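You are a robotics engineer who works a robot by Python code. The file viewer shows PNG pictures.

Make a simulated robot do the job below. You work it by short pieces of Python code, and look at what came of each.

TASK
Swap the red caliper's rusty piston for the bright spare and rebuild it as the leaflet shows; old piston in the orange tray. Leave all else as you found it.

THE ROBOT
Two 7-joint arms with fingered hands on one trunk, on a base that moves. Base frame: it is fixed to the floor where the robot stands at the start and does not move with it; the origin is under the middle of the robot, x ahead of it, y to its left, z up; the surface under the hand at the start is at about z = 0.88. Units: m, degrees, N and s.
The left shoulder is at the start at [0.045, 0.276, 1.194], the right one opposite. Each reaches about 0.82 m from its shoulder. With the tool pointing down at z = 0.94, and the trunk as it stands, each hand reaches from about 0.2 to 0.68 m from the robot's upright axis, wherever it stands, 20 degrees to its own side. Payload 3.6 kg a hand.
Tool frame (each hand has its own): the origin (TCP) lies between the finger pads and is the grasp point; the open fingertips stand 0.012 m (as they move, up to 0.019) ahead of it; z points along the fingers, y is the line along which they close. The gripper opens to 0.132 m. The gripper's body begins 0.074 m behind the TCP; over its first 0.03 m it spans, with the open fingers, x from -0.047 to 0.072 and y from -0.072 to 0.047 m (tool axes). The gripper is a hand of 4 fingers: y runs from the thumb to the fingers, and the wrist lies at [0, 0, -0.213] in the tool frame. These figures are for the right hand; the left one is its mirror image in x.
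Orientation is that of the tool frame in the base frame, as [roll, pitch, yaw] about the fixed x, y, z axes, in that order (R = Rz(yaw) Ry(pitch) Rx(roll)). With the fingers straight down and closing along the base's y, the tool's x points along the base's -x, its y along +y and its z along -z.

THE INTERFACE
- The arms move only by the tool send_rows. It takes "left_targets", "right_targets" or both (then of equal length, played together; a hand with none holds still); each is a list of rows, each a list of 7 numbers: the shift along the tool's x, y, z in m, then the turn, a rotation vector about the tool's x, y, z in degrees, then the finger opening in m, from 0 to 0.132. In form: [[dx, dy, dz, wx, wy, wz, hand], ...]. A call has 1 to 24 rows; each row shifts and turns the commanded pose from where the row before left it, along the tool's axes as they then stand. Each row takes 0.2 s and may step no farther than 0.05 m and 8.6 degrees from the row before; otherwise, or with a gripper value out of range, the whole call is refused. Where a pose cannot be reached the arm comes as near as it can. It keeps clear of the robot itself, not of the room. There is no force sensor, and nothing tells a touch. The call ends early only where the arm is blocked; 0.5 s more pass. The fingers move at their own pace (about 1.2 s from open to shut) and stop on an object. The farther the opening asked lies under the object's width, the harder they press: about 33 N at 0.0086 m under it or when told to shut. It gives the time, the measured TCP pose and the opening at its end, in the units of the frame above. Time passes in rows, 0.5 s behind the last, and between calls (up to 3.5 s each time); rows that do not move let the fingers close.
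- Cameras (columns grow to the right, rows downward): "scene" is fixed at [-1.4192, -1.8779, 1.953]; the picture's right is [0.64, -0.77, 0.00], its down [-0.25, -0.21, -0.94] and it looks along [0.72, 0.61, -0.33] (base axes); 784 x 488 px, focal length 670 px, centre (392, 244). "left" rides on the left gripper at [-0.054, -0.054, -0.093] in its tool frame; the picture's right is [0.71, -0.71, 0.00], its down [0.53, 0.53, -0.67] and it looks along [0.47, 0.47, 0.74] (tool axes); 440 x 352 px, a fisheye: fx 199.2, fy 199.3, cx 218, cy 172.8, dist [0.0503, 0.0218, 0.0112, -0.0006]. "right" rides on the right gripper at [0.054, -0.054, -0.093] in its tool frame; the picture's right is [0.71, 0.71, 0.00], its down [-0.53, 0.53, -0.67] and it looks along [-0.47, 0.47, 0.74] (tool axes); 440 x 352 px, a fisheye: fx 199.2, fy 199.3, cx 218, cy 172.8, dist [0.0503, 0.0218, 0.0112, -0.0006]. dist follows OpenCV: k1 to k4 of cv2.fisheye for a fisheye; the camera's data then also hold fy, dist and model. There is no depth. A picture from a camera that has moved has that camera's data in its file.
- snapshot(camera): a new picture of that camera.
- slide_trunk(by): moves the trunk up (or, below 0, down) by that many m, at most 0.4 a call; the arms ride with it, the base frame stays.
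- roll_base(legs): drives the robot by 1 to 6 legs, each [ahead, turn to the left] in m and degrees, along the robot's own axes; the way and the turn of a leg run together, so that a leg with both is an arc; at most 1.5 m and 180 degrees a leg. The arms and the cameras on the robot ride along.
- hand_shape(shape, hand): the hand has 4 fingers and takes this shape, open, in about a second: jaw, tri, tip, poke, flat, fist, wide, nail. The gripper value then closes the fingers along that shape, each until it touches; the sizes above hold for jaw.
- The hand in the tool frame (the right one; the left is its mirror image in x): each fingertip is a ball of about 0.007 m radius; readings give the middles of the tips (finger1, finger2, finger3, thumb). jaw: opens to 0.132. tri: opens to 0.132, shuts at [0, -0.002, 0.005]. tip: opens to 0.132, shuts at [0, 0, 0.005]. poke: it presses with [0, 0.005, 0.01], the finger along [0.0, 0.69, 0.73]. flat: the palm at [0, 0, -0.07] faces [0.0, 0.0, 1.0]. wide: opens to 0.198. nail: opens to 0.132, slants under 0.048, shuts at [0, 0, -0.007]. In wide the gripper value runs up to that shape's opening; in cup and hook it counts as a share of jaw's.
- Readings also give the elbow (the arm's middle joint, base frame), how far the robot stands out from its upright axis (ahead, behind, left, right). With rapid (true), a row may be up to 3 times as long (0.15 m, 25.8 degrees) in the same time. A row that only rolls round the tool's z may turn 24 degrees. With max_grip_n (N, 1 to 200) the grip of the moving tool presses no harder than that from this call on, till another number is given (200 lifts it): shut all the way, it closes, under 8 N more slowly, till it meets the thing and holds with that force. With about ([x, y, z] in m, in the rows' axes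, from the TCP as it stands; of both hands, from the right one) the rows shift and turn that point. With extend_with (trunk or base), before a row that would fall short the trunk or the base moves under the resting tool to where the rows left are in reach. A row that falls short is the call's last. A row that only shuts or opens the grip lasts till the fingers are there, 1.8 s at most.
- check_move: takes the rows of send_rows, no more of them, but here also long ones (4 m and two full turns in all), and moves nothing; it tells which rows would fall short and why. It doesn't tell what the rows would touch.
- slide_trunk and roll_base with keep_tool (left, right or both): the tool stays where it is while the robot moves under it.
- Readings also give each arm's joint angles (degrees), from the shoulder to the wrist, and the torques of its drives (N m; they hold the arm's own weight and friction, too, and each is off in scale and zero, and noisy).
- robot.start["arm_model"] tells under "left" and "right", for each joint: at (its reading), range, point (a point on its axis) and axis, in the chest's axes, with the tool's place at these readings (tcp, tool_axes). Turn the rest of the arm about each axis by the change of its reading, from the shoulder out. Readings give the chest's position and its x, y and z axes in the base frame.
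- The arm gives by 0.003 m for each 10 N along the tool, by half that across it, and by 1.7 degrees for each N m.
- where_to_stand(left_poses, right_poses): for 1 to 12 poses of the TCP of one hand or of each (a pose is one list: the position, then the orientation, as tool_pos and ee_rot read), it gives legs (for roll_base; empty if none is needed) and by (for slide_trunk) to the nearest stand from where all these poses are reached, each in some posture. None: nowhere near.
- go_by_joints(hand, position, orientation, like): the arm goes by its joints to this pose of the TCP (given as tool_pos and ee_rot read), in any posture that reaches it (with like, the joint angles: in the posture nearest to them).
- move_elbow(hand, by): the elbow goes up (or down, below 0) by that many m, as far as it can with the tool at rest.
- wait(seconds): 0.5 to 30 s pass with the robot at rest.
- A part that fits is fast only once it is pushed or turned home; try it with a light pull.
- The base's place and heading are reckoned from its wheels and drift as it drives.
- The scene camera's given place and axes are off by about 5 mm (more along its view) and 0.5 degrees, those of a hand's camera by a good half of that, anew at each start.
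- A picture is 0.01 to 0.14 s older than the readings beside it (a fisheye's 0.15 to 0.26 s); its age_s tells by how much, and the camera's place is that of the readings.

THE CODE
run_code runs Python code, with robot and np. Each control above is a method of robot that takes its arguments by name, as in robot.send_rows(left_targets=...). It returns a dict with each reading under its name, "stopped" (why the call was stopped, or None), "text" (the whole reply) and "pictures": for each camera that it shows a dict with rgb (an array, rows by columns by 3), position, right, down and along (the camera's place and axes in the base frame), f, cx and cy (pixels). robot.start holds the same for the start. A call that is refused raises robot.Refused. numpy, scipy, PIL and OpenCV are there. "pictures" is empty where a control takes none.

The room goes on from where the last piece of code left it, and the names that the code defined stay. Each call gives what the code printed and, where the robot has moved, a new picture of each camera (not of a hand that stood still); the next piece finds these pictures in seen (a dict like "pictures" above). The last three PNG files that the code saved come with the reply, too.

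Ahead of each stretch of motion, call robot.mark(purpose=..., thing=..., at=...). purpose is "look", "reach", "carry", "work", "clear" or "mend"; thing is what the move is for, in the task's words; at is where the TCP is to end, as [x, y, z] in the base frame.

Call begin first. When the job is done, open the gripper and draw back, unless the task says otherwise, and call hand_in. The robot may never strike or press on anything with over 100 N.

Request:
begin()

```text
The code runs in /workdir/runs/start0.
t: 0.0
left_tool_pos: [0.5226, 0.2195, 1.144]
left_ee_rot: [-180.0, 0.0, 180.0]
left_finger_gap: 0.1316
left_shape: jaw
left_fingertips: [[-0.0735, -0.0009, 0.004], [0.0003, 0.0723, 0.0047], [0.073, -0.0001, 0.0049], [0.0004, -0.0734, 0.004]]
left_joint angles: [94.1, 49.7, -60.5, 76.5, -82.1, 108.3, -41.0]
left_joint torques: [13.23, 2.83, 4.26, -2.47, -0.19, 0.29, -0.06]
left_elbow: [0.3205, 0.408, 1.2648]
right_tool_pos: [0.448, -0.2448, 1.0819]
right_ee_rot: [-180.0, -0.2, -180.0]
right_finger_gap: 0.1322
right_shape: jaw
right_fingertips: [[0.0715, 0.0003, 0.0046], [0.0002, 0.0725, 0.0054], [-0.0719, 0.0002, 0.0049], [0.0001, -0.0729, 0.0052]]
right_joint angles: [73.6, 55.6, -43.0, 103.0, -87.3, 112.7, 151.7]
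right_joint torques: [13.67, 3.34, 4.11, 0.07, 0.0, 0.04, -0.07]
right_elbow: [0.2949, -0.466, 1.1857]
trunk travel left (down, up): [-0.45, 0.226]
robot x, y, heading: [0.0005, 0.0027, -0.2]
stands out: [0.604, 0.25, 0.478, 0.539]
chest position: [0.006, -0.0002, 1.172]
chest axes: [[0.9998, 0.0, -0.0219], [0.0, 1.0, 0.0], [0.0219, 0.0, 0.9998]]
at 0 s; pictures: scene, right, left
```

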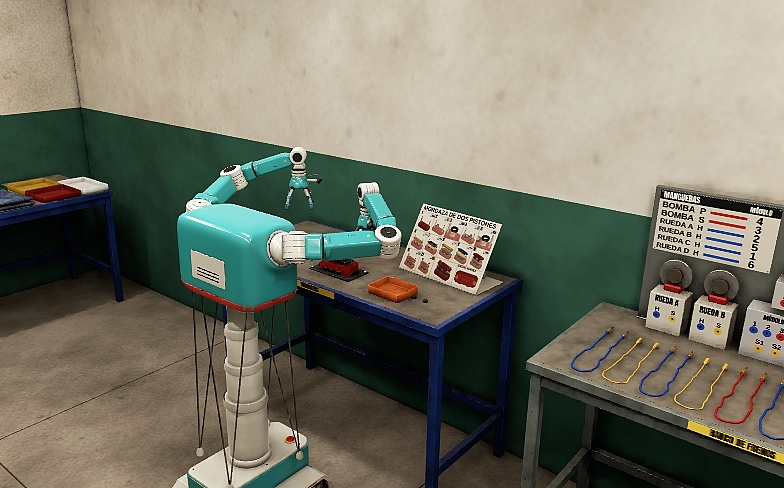

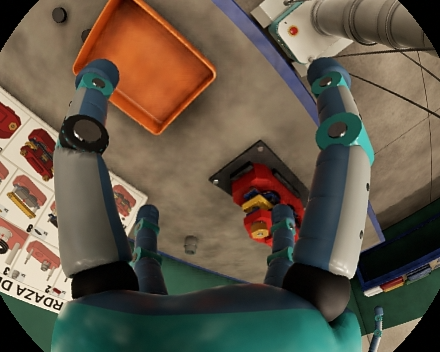

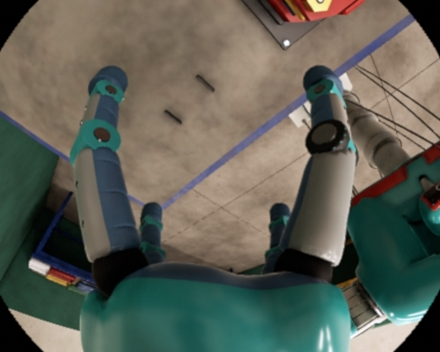

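```python
import cv2
from PIL import Image
print(robot.start.keys())
P=robot.start['pictures']
for k in P:
    print(k,{a:(b if a!='rgb' else b.shape) for a,b in P[k].items()})
def zoom(pic,box,s,name):
    im=pic['rgb'] if isinstance(pic,dict) else pic
    x0,y0,x1,y1=box
    c=cv2.resize(im[y0:y1,x0:x1],None,fx=s,fy=s,interpolation=cv2.INTER_CUBIC)
    Image.fromarray(c).save(name)
zoom(P['scene'],(390,195,510,300),9,'a.png')
zoom(P['scene'],(290,230,450,320),7,'b.png')
zoom(P['right'],(0,0,440,352),3,'c.png')
print(robot.start['arm_model'])
```

```text
dict_keys(['stopped', 'text', 't', 'left_tool_pos', 'left_ee_rot', 'left_finger_gap', 'left_shape', 'left_fingertips', 'left_joint angles', 'left_joint torques', 'left_elbow', 'right_tool_pos', 'right_ee_rot', 'right_finger_gap', 'right_shape', 'right_fingertips', 'right_joint angles', 'right_joint torques', 'right_elbow', 'trunk travel left (down, up)', 'robot x, y, heading', 'stands out', 'chest position', 'chest axes', 'pictures', 'arm_model'])
scene {'position': array([-1.4192, -1.8779,  1.953 ]), 'right': array([ 0.6415, -0.7671,  0.    ]), 'down': array([-0.2513, -0.2102, -0.9448]), 'along': array([ 0.7248,  0.6061, -0.3276]), 'f': 670.4, 'cx': 392.0, 'cy': 244.0, 'age_s': 0.023, 'rgb': (488, 784, 3)}
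right {'position': array([ 0.3939, -0.2981,  1.1759]), 'right': array([-7.065e-01,  7.077e-01, -2.000e-04]), 'down': array([0.5268, 0.5261, 0.6677]), 'along': array([ 0.4726,  0.4716, -0.7444]), 'f': 199.2, 'cx': 218.0, 'cy': 172.8, 'fy': 199.3, 'dist': array([ 0.0503,  0.0218,  0.0112, -0.0006]), 'model': 'fisheye', 'age_s': 0.218, 'rgb': (352, 440, 3)}
left {'position': array([0.5787, 0.1667, 1.2369]), 'right': array([-7.068e-01, -7.074e-01,  7.000e-04]), 'down': array([-0.5267,  0.5267,  0.6672]), 'along': array([-0.4723,  0.4713, -0.7448]), 'f': 199.2, 'cx': 218.0, 'cy': 172.8, 'fy': 199.3, 'dist': array([ 0.0503,  0.0218,  0.0112, -0.0006]), 'model': 'fisheye', 'age_s': 0.19, 'rgb': (352, 440, 3)}
{'left': {'at': [94.14, 49.74, -60.52, 76.46, -82.14, 108.3, -41.0], 'range': [[-66.0, 170.0], [-23.0, 147.0], [-147.0, 147.0], [2.0, 144.0], [-164.0, 164.0], [-115.0, 115.0], [-172.0, 172.0]], 'point': [[0.0188, 0.2146, 0.0015], [0.0388, 0.2762, 0.0221], [0.1175, 0.3227, 0.0425], [0.3136, 0.406, 0.0984], [0.3913, 0.36, 0.1329], [0.5119, 0.2197, 0.1972], [0.5132, 0.2197, 0.1422]], 'axis': [[0.0003, -0.9553, -0.2955], [-0.0732, -0.2947, 0.9528], [-0.8405, -0.496, -0.218], [0.328, -0.1454, -0.9334], [-0.6161, 0.7161, -0.3281], [0.7542, 0.6564, 0.0163], [-0.022, 0.0005, 0.9998]], 'slides': [False, False, False, False, False, False, False], 'tcp': [0.5166, 0.2196, -0.0157], 'tool_axes': [[-0.9998, -0.0005, -0.022], [-0.0005, 1.0, -0.0005], [0.022, -0.0005, -0.9998]]}, 'right': {'at': [73.57, 55.6, -42.97, 102.96, -87.28, 112.66, 151.73], 'range': [[-66.0, 170.0], [-23.0, 147.0], [-147.0, 147.0], [2.0, 144.0], [-164.0, 164.0], [-115.0, 115.0], [-172.0, 172.0]], 'point': [[0.0188, -0.2146, 0.0015], [0.038, -0.2783, 0.0153], [0.1084, -0.34, 0.0127], [0.2904, -0.4641, 0.0184], [0.3553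, -0.4035, 0.0566], [0.4392, -0.2443, 0.1339], [0.4404, -0.2443, 0.0789]], 'axis': [[-0.0003, -0.9553, 0.2955], [-0.2819, -0.2835, -0.9166], [0.7516, -0.6591, -0.0273], [-0.2442, -0.3165, 0.9166], [0.4286, 0.8127, 0.3948], [-0.8805, 0.4737, -0.0193], [0.0219, 0.0, -0.9998]], 'slides': [False, False, False, False, False, False, False], 'tcp': [0.4439, -0.2443, -0.0789], 'tool_axes': [[-0.9998, 0.0001, -0.0219], [0.0001, 1.0, 0.0], [0.0219, 0.0, -0.9998]]}}
at 0 s; pictures: a.png, b.png, c.png
```

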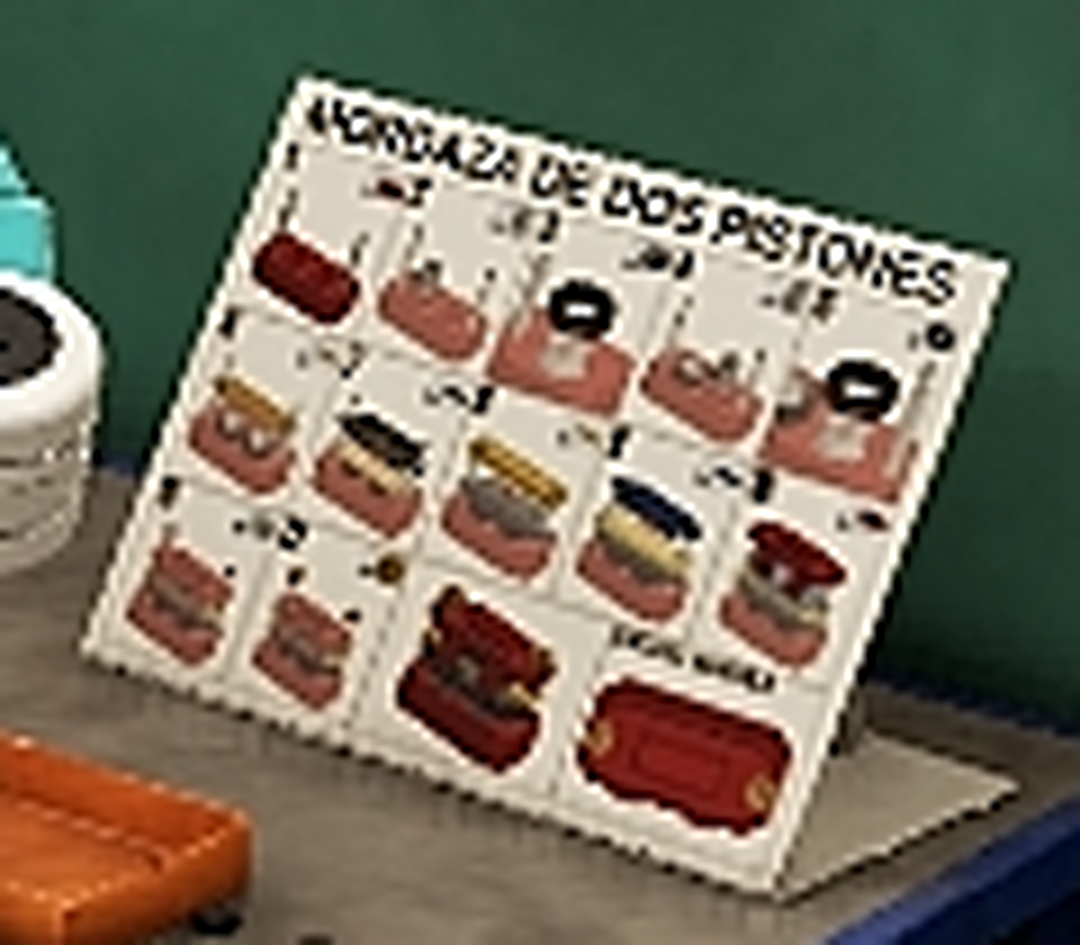

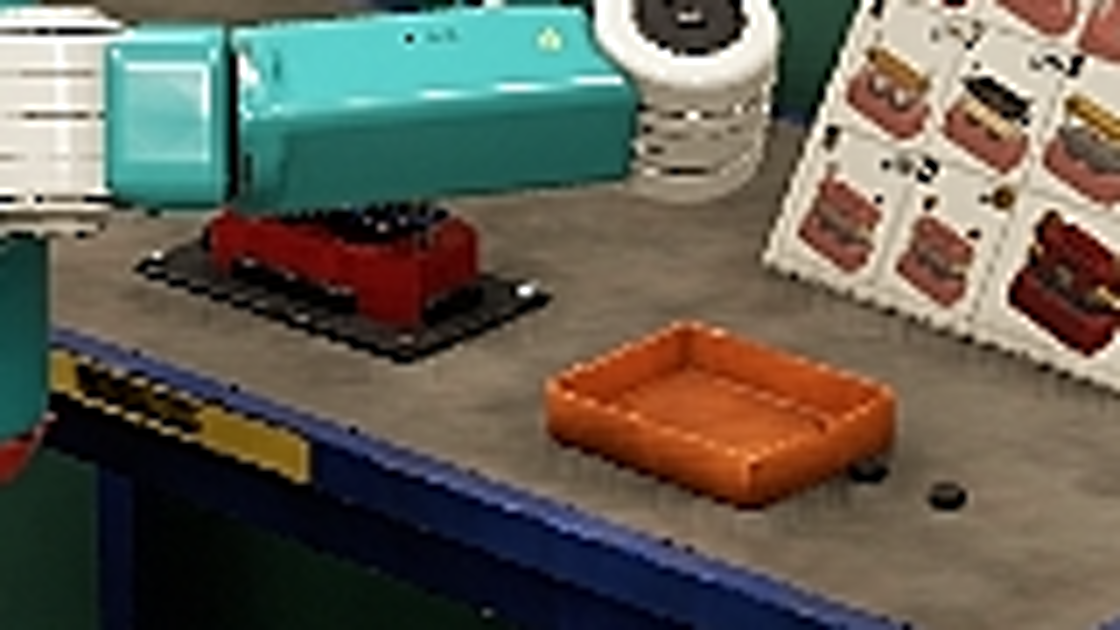

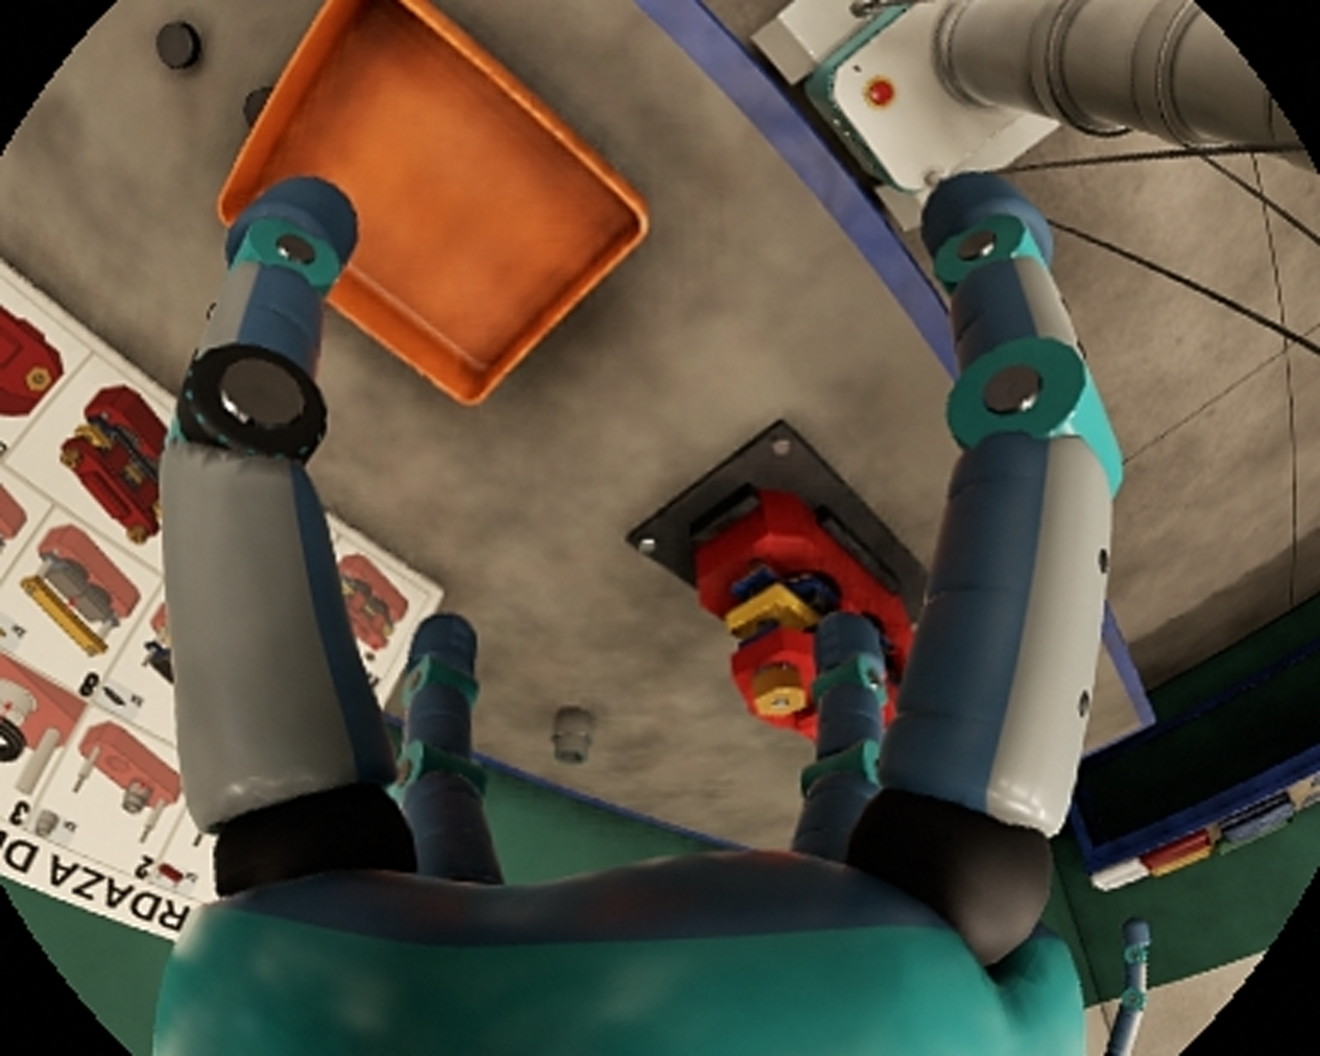

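```python
from scipy.spatial.transform import Rotation as Rot
def unit(v): v=np.asarray(v,float); return v/np.linalg.norm(v)
def camR(p): 
    M=np.array([p['right'],p['down'],p['along']],float)
    u,s,vt=np.linalg.svd(M); return u@vt
def proj(p,X):
    X=np.asarray(X,float); c=(X-p['position'])@camR(p).T
    if p.get('model')=='fisheye':
        r=np.hypot(c[...,0],c[...,1]); th=np.arctan2(r,c[...,2]); k=p['dist']
        td=th*(1+k[0]*th**2+k[1]*th**4+k[2]*th**6+k[3]*th**8)
        s=td/np.maximum(r,1e-12)
        return np.stack([p['cx']+p['f']*s*c[...,0],p['cy']+p['fy']*s*c[...,1]],-1)
    return np.stack([p['cx']+p['f']*c[...,0]/c[...,2],p['cy']+p['f']*c[...,1]/c[...,2]],-1)
def ray(p,uv):
    u,v=uv
    if p.get('model')=='fisheye':
        x=(u-p['cx'])/p['f']; y=(v-p['cy'])/p['fy']; td=np.hypot(x,y); th=td; k=p['dist']
        for i in range(30):
            th-= (th*(1+k[0]*th**2+k[1]*th**4+k[2]*th**6+k[3]*th**8)-td)/(1+3*k[0]*th**2+5*k[1]*th**4+7*k[2]*th**6+9*k[3]*th**8)
        d=np.array([np.sin(th)*x/max(td,1e-12),np.sin(th)*y/max(td,1e-12),np.cos(th)])
    else: d=unit([(u-p['cx'])/p['f'],(v-p['cy'])/p['f'],1])
    return camR(p).T@d
def onz(p,uv,z):
    d=ray(p,uv); return p['position']+d*(z-p['position'][2])/d[2]
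def tri(obs):
    A=np.zeros((3,3)); b=np.zeros(3)
    for p,uv in obs:
        d=ray(p,uv); M=np.eye(3)-np.outer(d,d); A+=M; b+=M@p['position']
    X=np.linalg.solve(A,b)
    return X,[np.round(proj(p,X)-uv,1) for p,uv in obs]
def samp(p,X):
    uv=proj(p,X).astype(np.float32)
    return cv2.remap(p['rgb'],uv[...,0],uv[...,1],cv2.INTER_CUBIC)
def plan(p,z,xr,yr,res,name=None,grid=0.05):
    # up = +x , left = +y
    xs=np.arange(xr[1],xr[0],-res); ys=np.arange(yr[1],yr[0],-res)
    Y,X=np.meshgrid(ys,xs); im=samp(p,np.stack([X,Y,np.full_like(X,z)],-1)).copy()
    if grid:
        ov=im.copy()
        for x in np.arange(np.ceil(xr[0]/grid)*grid,xr[1],grid):
            r=int(round((xr[1]-x)/res)); cv2.line(ov,(0,r),(im.shape[1],r),(0,255,255),1); cv2.putText(im,'%.3f'%x,(2,r-2),0,0.4,(255,255,0),1); cv2.putText(ov,'%.3f'%x,(2,r-2),0,0.4,(255,255,0),1)
        for y in np.arange(np.ceil(yr[0]/grid)*grid,yr[1],grid):
            c=int(round((yr[1]-y)/res)); cv2.line(ov,(c,0),(c,im.shape[0]),(0,255,255),1); cv2.putText(im,'%.3f'%y,(c+2,12),0,0.4,(255,255,0),1); cv2.putText(ov,'%.3f'%y,(c+2,12),0,0.4,(255,255,0),1)
        im=cv2.addWeighted(im,0.7,ov,0.3,0)
    if name: Image.fromarray(im).save(name)
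    return im
plan(P['right'],0.88,(0.25,0.95),(-0.65,0.45),0.001,'a.png')
plan(P['left'],0.88,(0.25,0.95),(-0.55,0.55),0.001,'b.png')
plan(P['scene'],0.88,(0.25,0.95),(-0.75,0.45),0.001,'c.png')
print(tri([(P['right'],(781/3-.33,445/3-.33)),(P['scene'],(290+410/7-.43,230+345/7-.43))]))
print(tri([(P['right'],(648/3-.33,545/3-.33)),(P['scene'],(290+525/7-.43,230+290/7-.43))]))
print(tri([(P['left'],(287,43)),(P['scene'],(290+156/7-.43,230+260/7-.43))]))
```

```text
(array([ 0.47283991, -0.0828157 ,  0.88778912]), [array([11.2,  4.1]), array([4.9, 1.8])])
(array([ 0.56916067, -0.0946031 ,  0.90448773]), [array([12.9,  1. ]), array([5.8, 0.2])])
(array([0.46595556, 0.12372931, 0.90046767]), [array([-1.4, 14.3]), array([5.4, 0.2])])
at 0 s; pictures: a.png, b.png, c.png
```

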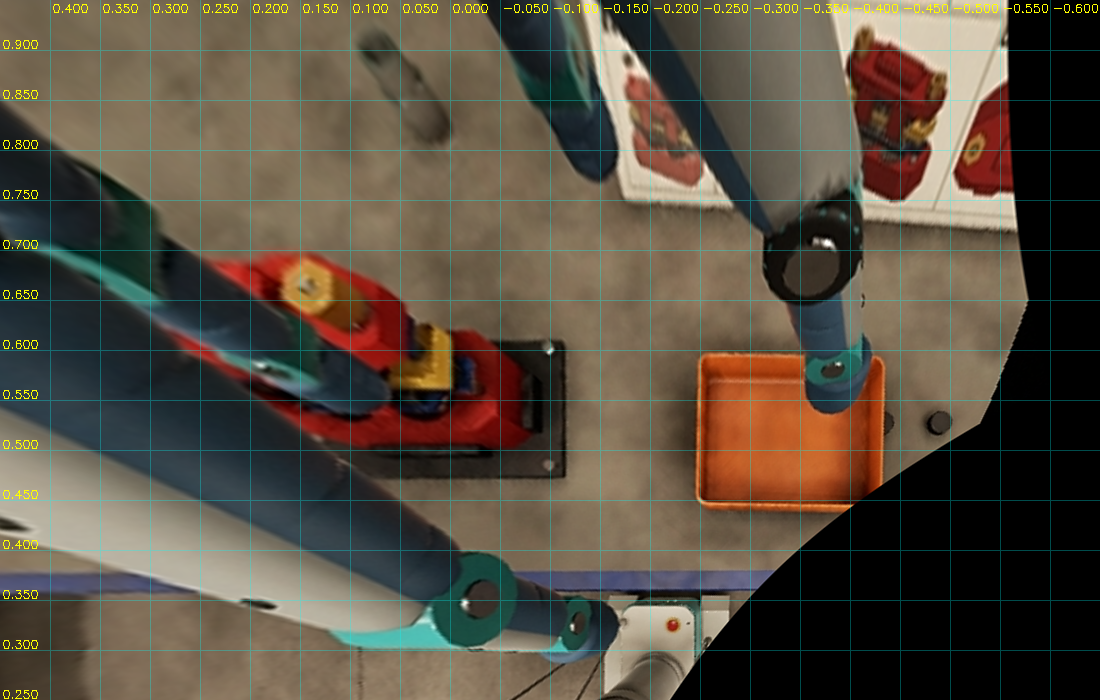

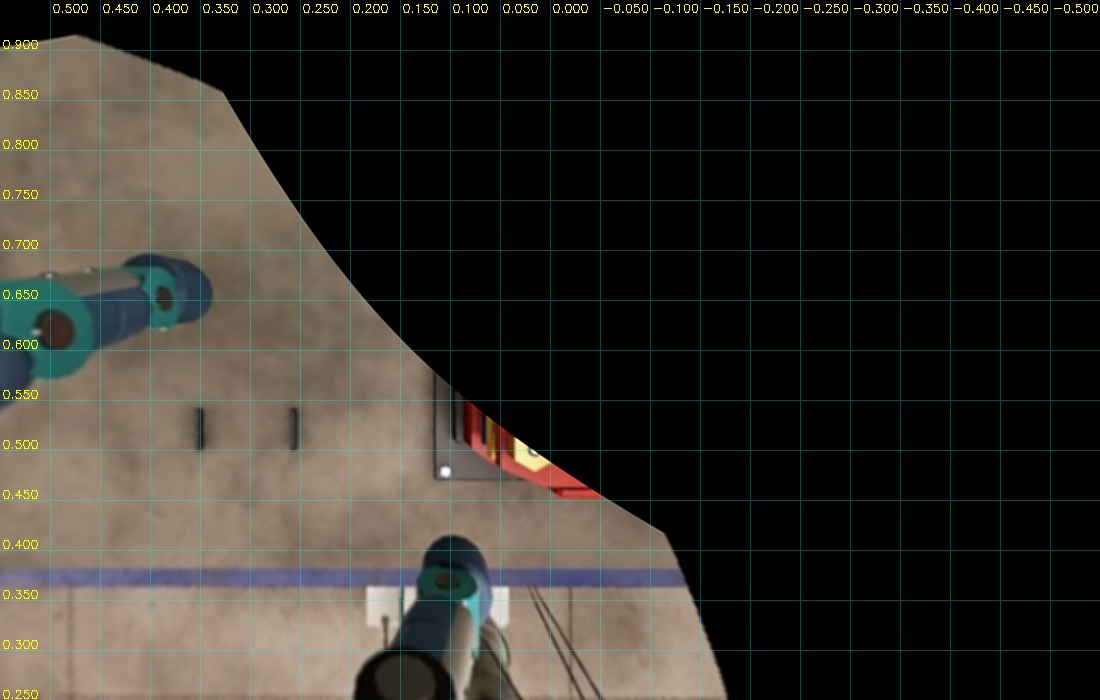

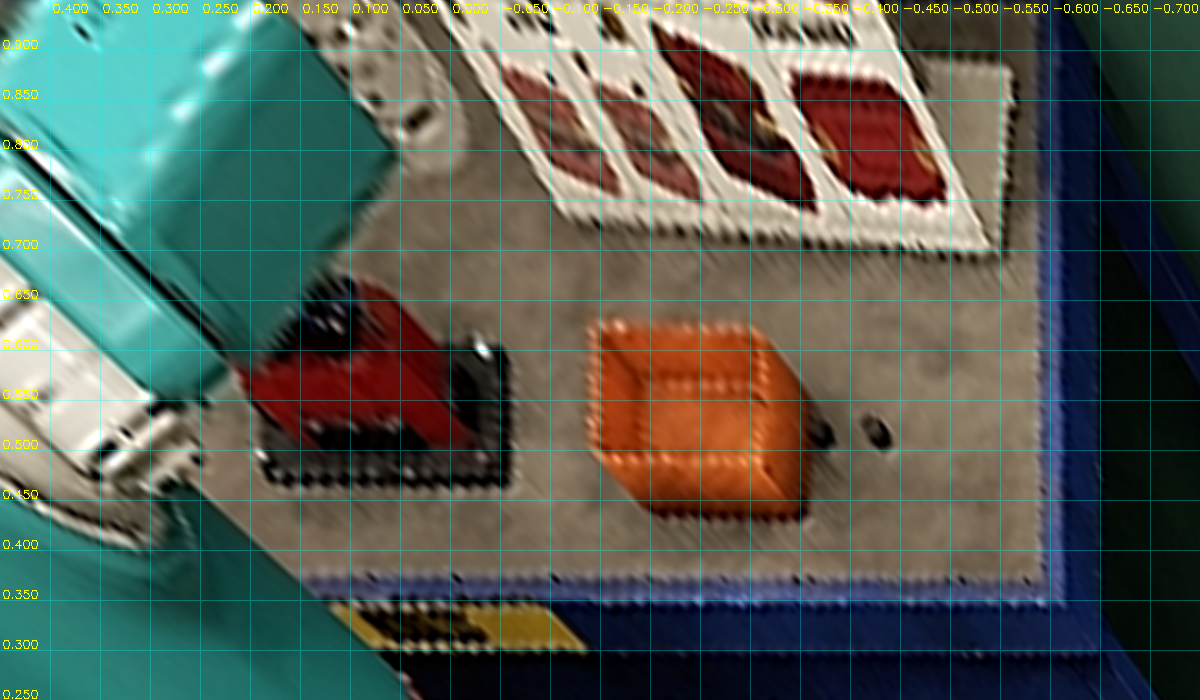

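```python
from scipy.optimize import least_squares
# correct scene camera with points seen by the hand cameras
pts=[(onz(P['right'],(781/3-.33,445/3-.33),0.885),(290+410/7-.43,230+345/7-.43)),
     (onz(P['right'],(648/3-.33,545/3-.33),0.885),(290+525/7-.43,230+290/7-.43)),
     (onz(P['left'],(287,43),0.885),(290+156/7-.43,230+260/7-.43)),
     (onz(P['right'],(180/3-.33,45/3-.33),0.885),(290+947/7-.43,230+493/7-.43))]
def fixscene(p,w):
    q=dict(p); Rm=Rot.from_rotvec(w).as_matrix()
    for k in('right','down','along'): q[k]=Rm@p[k]
    return q
s=least_squares(lambda w:np.concatenate([proj(fixscene(P['scene'],w),X)-uv for X,uv in pts]+[w*100]),np.zeros(3))
WS=s.x; print(np.degrees(WS),s.fun.round(2)); S0=fixscene(P['scene'],WS)
def z9(u,v): return (390+u/9-.44,195+v/9-.44)
BL=onz(S0,z9(80,655),0.882); BR=onz(S0,z9(780,895),0.882)
print(BL,BR,np.linalg.norm(BL-BR))
ex=unit(BR-BL); nh=np.cross([0,0,1],ex)
def f(a):
    up=a[0]*nh+np.array([0,0,a[1]])
    return np.r_[proj(S0,BL+up)-z9(303,73),proj(S0,BR+up)-z9(1010,262)]
s=least_squares(f,[0.1,0.2]); print(s.x,s.fun); UP=s.x[0]*nh+np.array([0,0,s.x[1]])
print(UP, BL+UP)
def leaf(p,name,res=0.0004,a=(-0.03,1.03),b=(-0.03,1.03)):
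    W=np.linalg.norm(BR-BL);H=np.linalg.norm(UP)
    A,B=np.meshgrid(np.arange(a[0],a[1],res/W),np.arange(b[1],b[0],-res/H))
    im=samp(p,BL+A[...,None]*(BR-BL)+B[...,None]*UP); Image.fromarray(im).save(name); return im
leaf(P['right'],'a.png'); leaf(S0,'b.png')
zoom(P['left'],(0,0,440,352),3,'c.png')
```

```text
[-0.66526749 -0.23917191 -0.75600693] [-1.11 -0.2   0.32 -0.17 -0.6   0.4   1.64  0.02 -1.16 -0.42 -1.32]
[ 0.73139955 -0.1795905   0.882     ] [ 0.70639061 -0.59681563  0.882     ] 0.417973989706011
[0.15433373 0.26111937] [-0.49708501  0.46392263  0.51040463 -0.40403022]
[ 0.15405722 -0.00923436  0.26111937] [ 0.88545677 -0.18882486  1.14311937]
at 0 s; pictures: a.png, b.png, c.png
```

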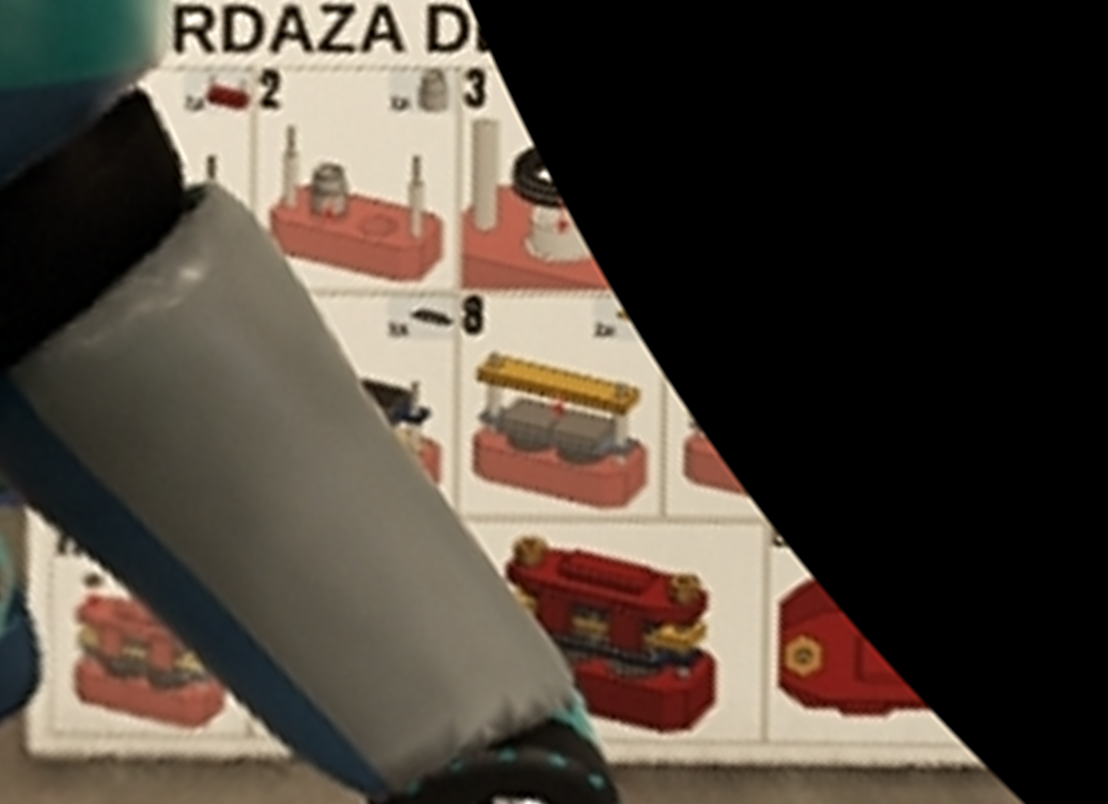

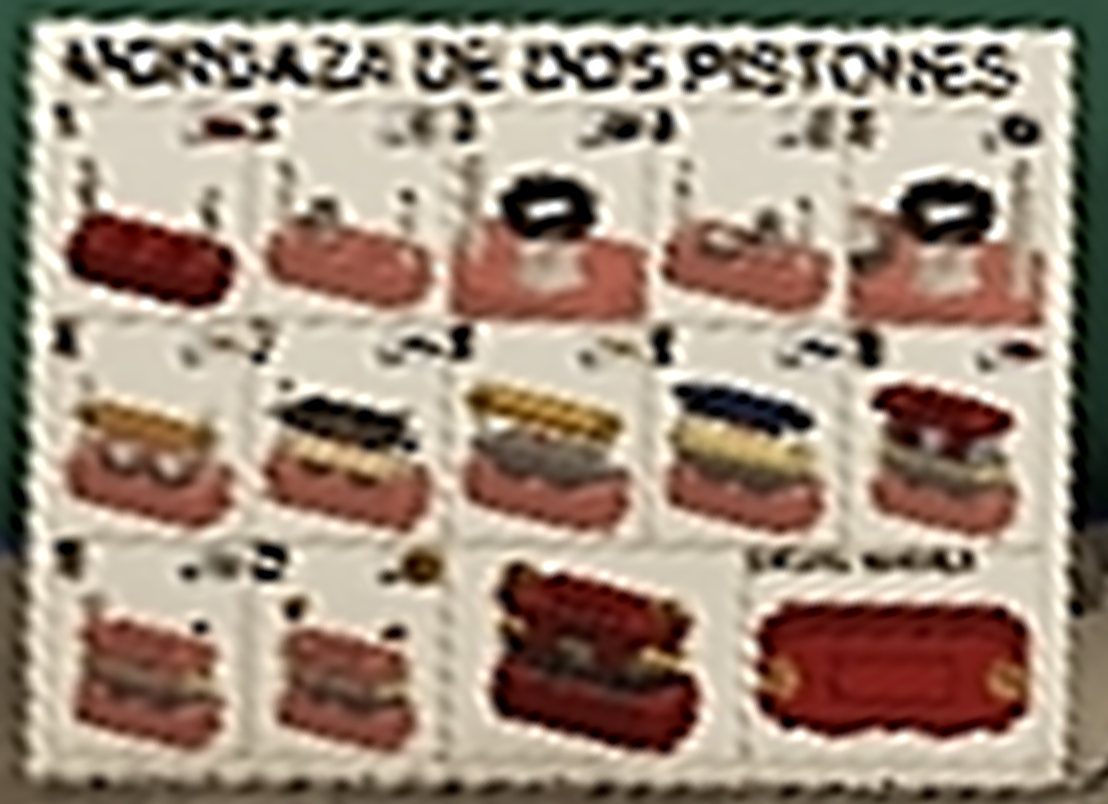

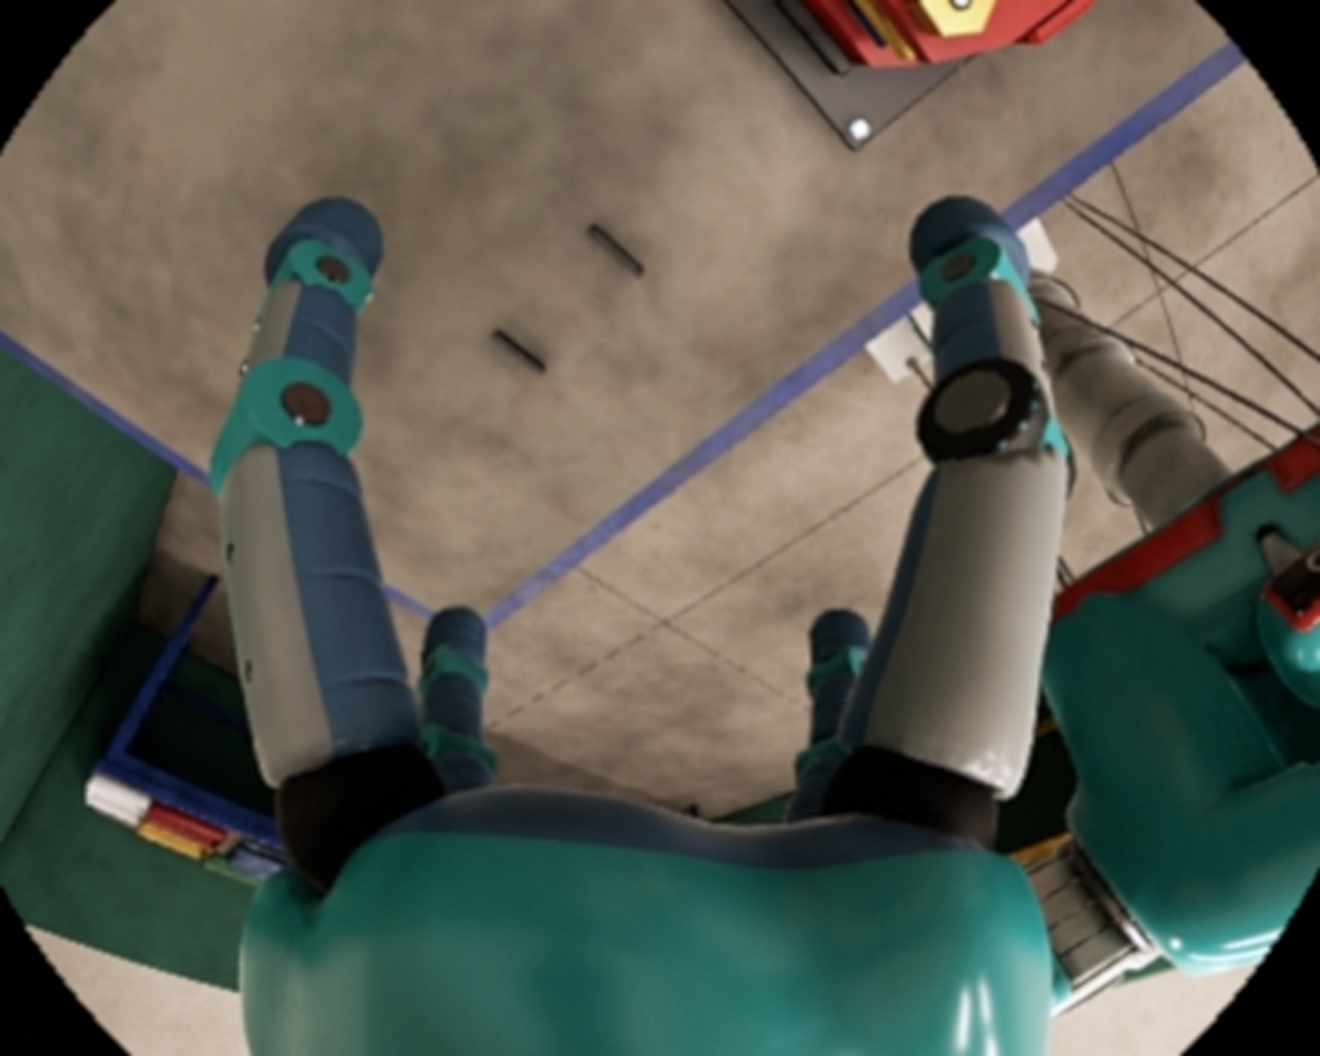

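```python
from scipy.spatial.transform import Slerp
def RE(e): return Rot.from_euler('xyz',e,degrees=True).as_matrix()
def Rz(a): return Rot.from_euler('z',a,degrees=True).as_matrix()
def Rax(ax,a): return Rot.from_rotvec(unit(ax)*np.radians(a)).as_matrix()
DOWN=np.diag([-1.,1,-1])
def D(yaw): return Rz(yaw)@DOWN
last=dict(robot.start)
CMD={h:[np.array(last[h+'_tool_pos'],float),RE(last[h+'_ee_rot']),0.132] for h in('left','right')}
def mkrows(start,wps,step=0.04,astep=8.0):
    p,R,g=start; rows=[]
    for w in wps:
        p1=p if w[0] is None else np.array(w[0],float); R1=R if w[1] is None else w[1]; g1=g if (len(w)<3 or w[2] is None) else w[2]
        rv=Rot.from_matrix(R.T@R1).as_rotvec(); ang=np.degrees(np.linalg.norm(rv))
        n=max(1,int(np.ceil(np.linalg.norm(p1-p)/step-1e-6)),int(np.ceil(ang/astep-1e-6)))
        if len(w)>3 and w[3]: n=max(n,w[3])
        p0,R0,g0=p,R,g
        for i in range(1,n+1):
            pn=p0+(p1-p0)*i/n; Rn=R0@Rot.from_rotvec(rv*i/n).as_matrix(); gn=g0+(g1-g0)*i/n
            rows.append([float(x) for x in list(R.T@(pn-p))+list(np.degrees(rv/n))+[min(max(gn,0),0.132)]]); p,R,g=pn,Rn,gn
    return rows,[p,R,g]
def yawof(R): 
    y=R[:,1]; return np.degrees(np.arctan2(-y[0],y[1]))
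def show(r,h):
    R=RE(r[h+'_ee_rot']); 
    print(h,'t',r['t'],'stop',r['stopped'],'pos',r[h+'_tool_pos'],'err mm',((np.array(r[h+'_tool_pos'])-CMD[h][0])*1000).round(1),'rot',r[h+'_ee_rot'],'yaw %.1f'%yawof(R),'gap',r[h+'_finger_gap'],'\n   q',r[h+'_joint angles'],'tq',r[h+'_joint torques'],'\n   tips',r[h+'_fingertips'])
LOG=[]
def send(h,rows,end,quiet=False,**kw):
    global last
    for i in range(0,len(rows),24):
        r=robot.send_rows(**{h+'_targets':rows[i:i+24]},**kw); last=r; LOG.append(r)
        if r['stopped']:
            print('STOPPED',r['text']); CMD[h]=[np.array(r[h+'_tool_pos']),RE(r[h+'_ee_rot']),rows[min(i+23,len(rows)-1)][6]]; return r
    CMD[h]=end
    if not quiet: show(r,h)
    return r
def go(h,wps,step=0.04,astep=8.0,quiet=False,**kw):
    rows,end=mkrows(CMD[h],wps,step,astep); return send(h,rows,end,quiet,**kw)
def chk(h,wps,step=0.04,astep=8.0):
    rows,end=mkrows(CMD[h],wps,step,astep)
    if len(rows)>24: rows,end=mkrows(CMD[h],wps,0.15,25)
    r=robot.check_move(**{h+'_targets':rows}); print(len(rows),r['text'])
CAMO={'right':np.array([0.054,-0.054,-0.093]),'left':np.array([-0.054,-0.054,-0.093])}
n_=unit([-0.77,0.045,0.64])
RV=Rax([0,1,0],-20)@D(-45)
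A_=BL+0.73*(BR-BL)+0.47*UP+0.25*n_; B_=BL+0.27*(BR-BL)+0.47*UP+0.25*n_
pA=A_-RV@CAMO['right']; pB=B_-RV@CAMO['right']; print(pA,pB)
chk('right',[(pA,RV),(pB,RV)])
print(robot.check_move(right_targets=[[0,0,0,0,0,0,0.13]]).keys())
```

```text
[ 0.69705385 -0.47728036  1.10309315] [ 0.70855797 -0.2853568   1.10309315]
14 right hand would fall short: row 9 (row 9: the arm is stretched; short by 0.029 m and 4.0 degrees; another posture of the arm reaches the last pose; with extend_with the robot looks for a place from which the rows are in reach)
right fingertips at the last pose, as now bent (base frame): [[0.662, -0.234, 1.084], [0.758, -0.234, 1.119], [0.758, -0.336, 1.119], [0.662, -0.336, 1.083]]
dict_keys(['stopped', 'text', 'every row is in reach', 'right fingertips at the last pose, as now bent (base frame)', 'pictures'])
at 0 s; pictures: scene
```

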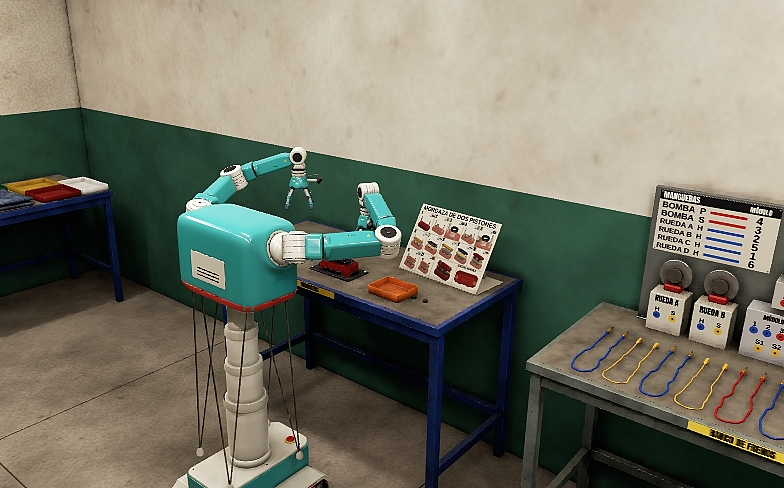

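```python
AM=robot.start['arm_model']
def fk(h,q,r=None):
    r=r or last; m=AM[h]; T=np.eye(4)
    for i in range(7):
        Rm=Rax(m['axis'][i],q[i]-m['at'][i]); pt=np.array(m['point'][i]); Ti=np.eye(4); Ti[:3,:3]=Rm; Ti[:3,3]=pt-Rm@pt; T=T@Ti
    p=T[:3,:3]@np.array(m['tcp'])+T[:3,3]; R=T[:3,:3]@np.array(m['tool_axes']).T
    C=np.array(r['chest axes']).T
    return np.array(r['chest position'])+C@p, C@R
print(fk('right',last['right_joint angles']),fk('left',last['left_joint angles']))
def ik(h,p,R,q0=None,r=None):
    q0=np.array(q0 if q0 is not None else last[h+'_joint angles'],float); rg=np.array(AM[h]['range'])
    def f(q):
        a,b=fk(h,q,r); return np.r_[(a-p)*1000,np.degrees(Rot.from_matrix(b.T@R).as_rotvec())*3,(q-q0)*0.01]
    s=least_squares(f,np.clip(q0,rg[:,0]+1.1,rg[:,1]-1.1),bounds=(rg[:,0]+1,rg[:,1]-1)); return s.x.round(1),np.abs(s.fun[:6]).max().round(2)
n_=unit([-0.85,0.05,0.53])
RV=Rax([0,1,0],-30)@D(-45)
A_=BL+0.72*(BR-BL)+0.47*UP+0.26*n_; B_=BL+0.28*(BR-BL)+0.47*UP+0.26*n_
pA=A_-RV@CAMO['right']; pB=B_-RV@CAMO['right']; print(pA,pB)
print(ik('right',pA,RV),ik('right',pB,RV))
chk('right',[(pA,RV),(pB,RV)])
```

```text
(array([ 0.4479673 , -0.24454727,  1.08345243]), array([[-1.00007898e+00, -1.10970936e-03,  3.29771625e-04],
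       [-1.11012238e-03,  9.99998523e-01, -1.31371892e-03],
       [-3.28313318e-04, -1.31627411e-03, -1.00007873e+00]])) (array([0.52187262, 0.21894084, 1.14463768]), array([[-1.00008106e+00,  8.93844316e-04, -9.99298008e-04],
       [ 9.05708323e-04,  9.99999386e-01, -9.74243587e-04],
       [ 9.98165695e-04, -9.64034837e-04, -1.00008100e+00]]))
[ 0.67808531 -0.47137093  1.09976479] [ 0.68908924 -0.28779187  1.09976479]
(array([  77.2,   57.9,  -45.5,   49.5, -106.9,   77.7,  140. ]), np.float64(0.0)) (array([  81.7,   44.8,  -49.1,   61.3, -115.8,   82.3,  164.3]), np.float64(0.0))
14 every row is in reach
right fingertips at the last pose, as now bent (base frame): [[0.647, -0.237, 1.073], [0.735, -0.237, 1.124], [0.735, -0.338, 1.124], [0.647, -0.339, 1.072]]
at 0 s; pictures: scene
```

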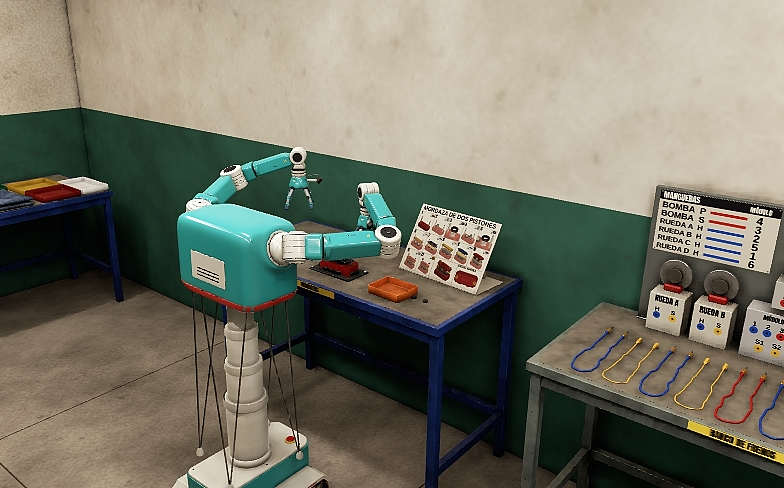

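```python
robot.mark(purpose='look',thing='leaflet',at=list(pA))
r=go('right',[(pA,RV)])
def snap(c,n=1):
    ps=[robot.snapshot(camera=c)['pictures'][c] for i in range(n)]
    p=dict(ps[-1]); p['rgb']=np.mean([q['rgb'] for q in ps],0).round().astype(np.uint8); return p
PIC={}
PIC['leafA']=snap('right',4)
leaf(PIC['leafA'],'a.png',res=0.0003,a=(0.3,1.03))
```

```text
right t 3.3 stop None pos [0.6781, -0.4736, 1.1028] err mm [ 0.  -2.2  3. ] rot [157.7, 20.6, 131.0] yaw -40.8 gap 0.1322 
   q [79.9, 59.4, -51.7, 48.7, -102.1, 75.7, 139.8] tq [15.81, 4.86, 2.98, 1.82, 0.04, -0.28, 0.05] 
   tips [[0.0715, 0.0003, 0.0046], [0.0002, 0.0725, 0.0054], [-0.0719, 0.0002, 0.0049], [0.0001, -0.0729, 0.0052]]
at 3 s; pictures: scene, right, a.png
```

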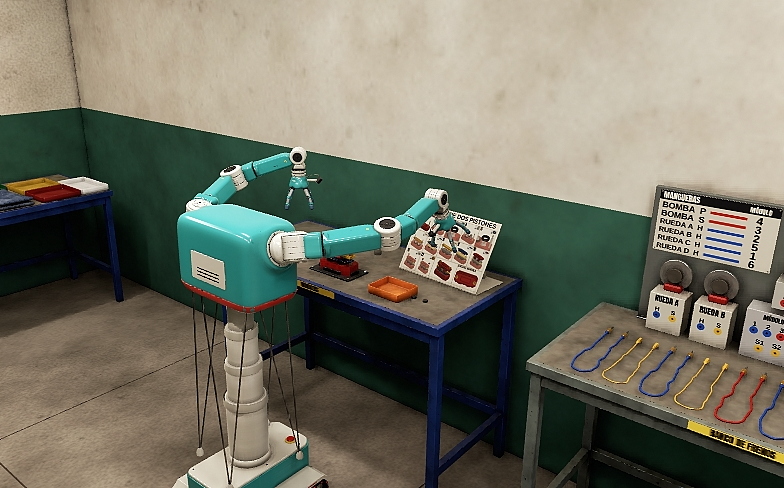

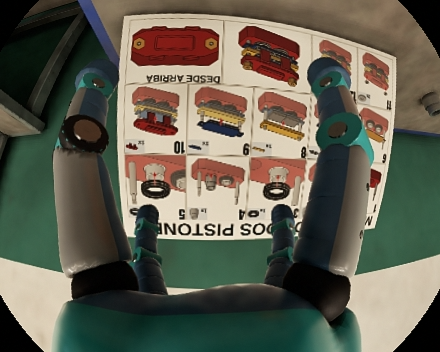

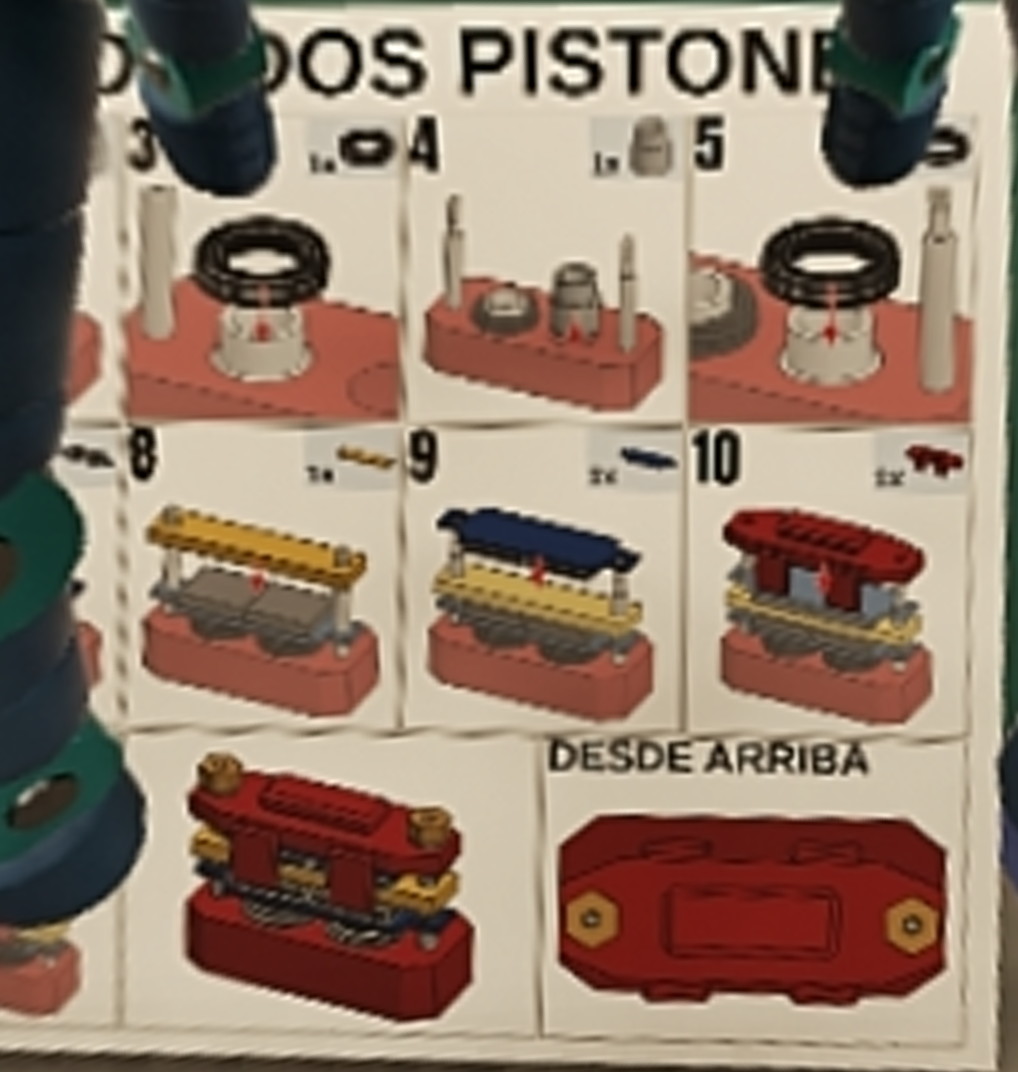

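```python
B_=BL+0.22*(BR-BL)+0.47*UP+0.215*n_
RV2=Rax([0,1,0],-32)@D(-42)
pB=B_-RV2@CAMO['right']; print(pB, ik('right',pB,RV2))
rows,end=mkrows(CMD['right'],[(pB,RV2)])
c=robot.check_move(right_targets=rows); print(c['text'])
nn=unit(np.cross(BR-BL,UP)); print([(np.array(t)-BL)@nn for t in c['right fingertips at the last pose, as now bent (base frame)']])
if c.get('every row is in reach'):
    robot.mark(purpose='look',thing='leaflet',at=list(pB))
    r=send('right',rows,end)
    PIC['leafB']=snap('right',4)
    leaf(PIC['leafB'],'a.png',res=0.00027,a=(-0.03,0.55))
```

```text
[ 0.73004829 -0.26100498  1.07988612] (array([  87.1,   36.6,  -58.3,   44.8, -112.3,   72.2,  157.5]), np.float64(0.0))
every row is in reach
right fingertips at the last pose, as now bent (base frame): [[0.687, -0.212, 1.05], [0.773, -0.207, 1.104], [0.778, -0.309, 1.107], [0.691, -0.315, 1.052]]
[np.float64(0.12196584623623512), np.float64(0.07579693924576007), np.float64(0.06777277590137519), np.float64(0.114240688746374)]
at 3 s; pictures: scene
```

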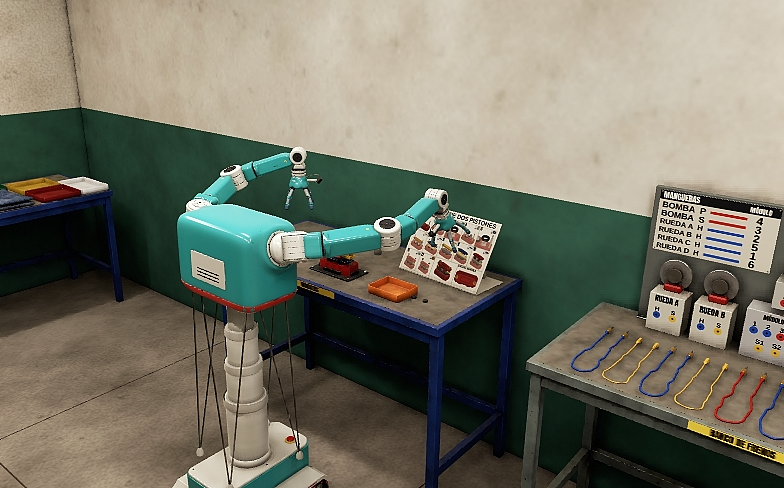

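```python
print(repr(c.get('every row is in reach')))
robot.mark(purpose='look',thing='leaflet',at=list(pB))
r=send('right',rows,end)
PIC['leafB']=snap('right',4)
leaf(PIC['leafB'],'a.png',res=0.00027,a=(-0.03,0.55))
```

```text
''
right t 5.0 stop None pos [0.7289, -0.2584, 1.0844] err mm [-1.1  2.6  4.5] rot [157.2, 23.3, 133.2] yaw -37.4 gap 0.1322 
   q [87.6, 37.0, -58.4, 45.8, -112.2, 72.9, 158.3] tq [18.54, 3.82, 2.81, 0.95, -0.08, -0.38, -0.11] 
   tips [[0.0715, 0.0003, 0.0046], [0.0002, 0.0725, 0.0054], [-0.0719, 0.0002, 0.0049], [0.0001, -0.0729, 0.0052]]
at 5 s; pictures: scene, right, a.png
```

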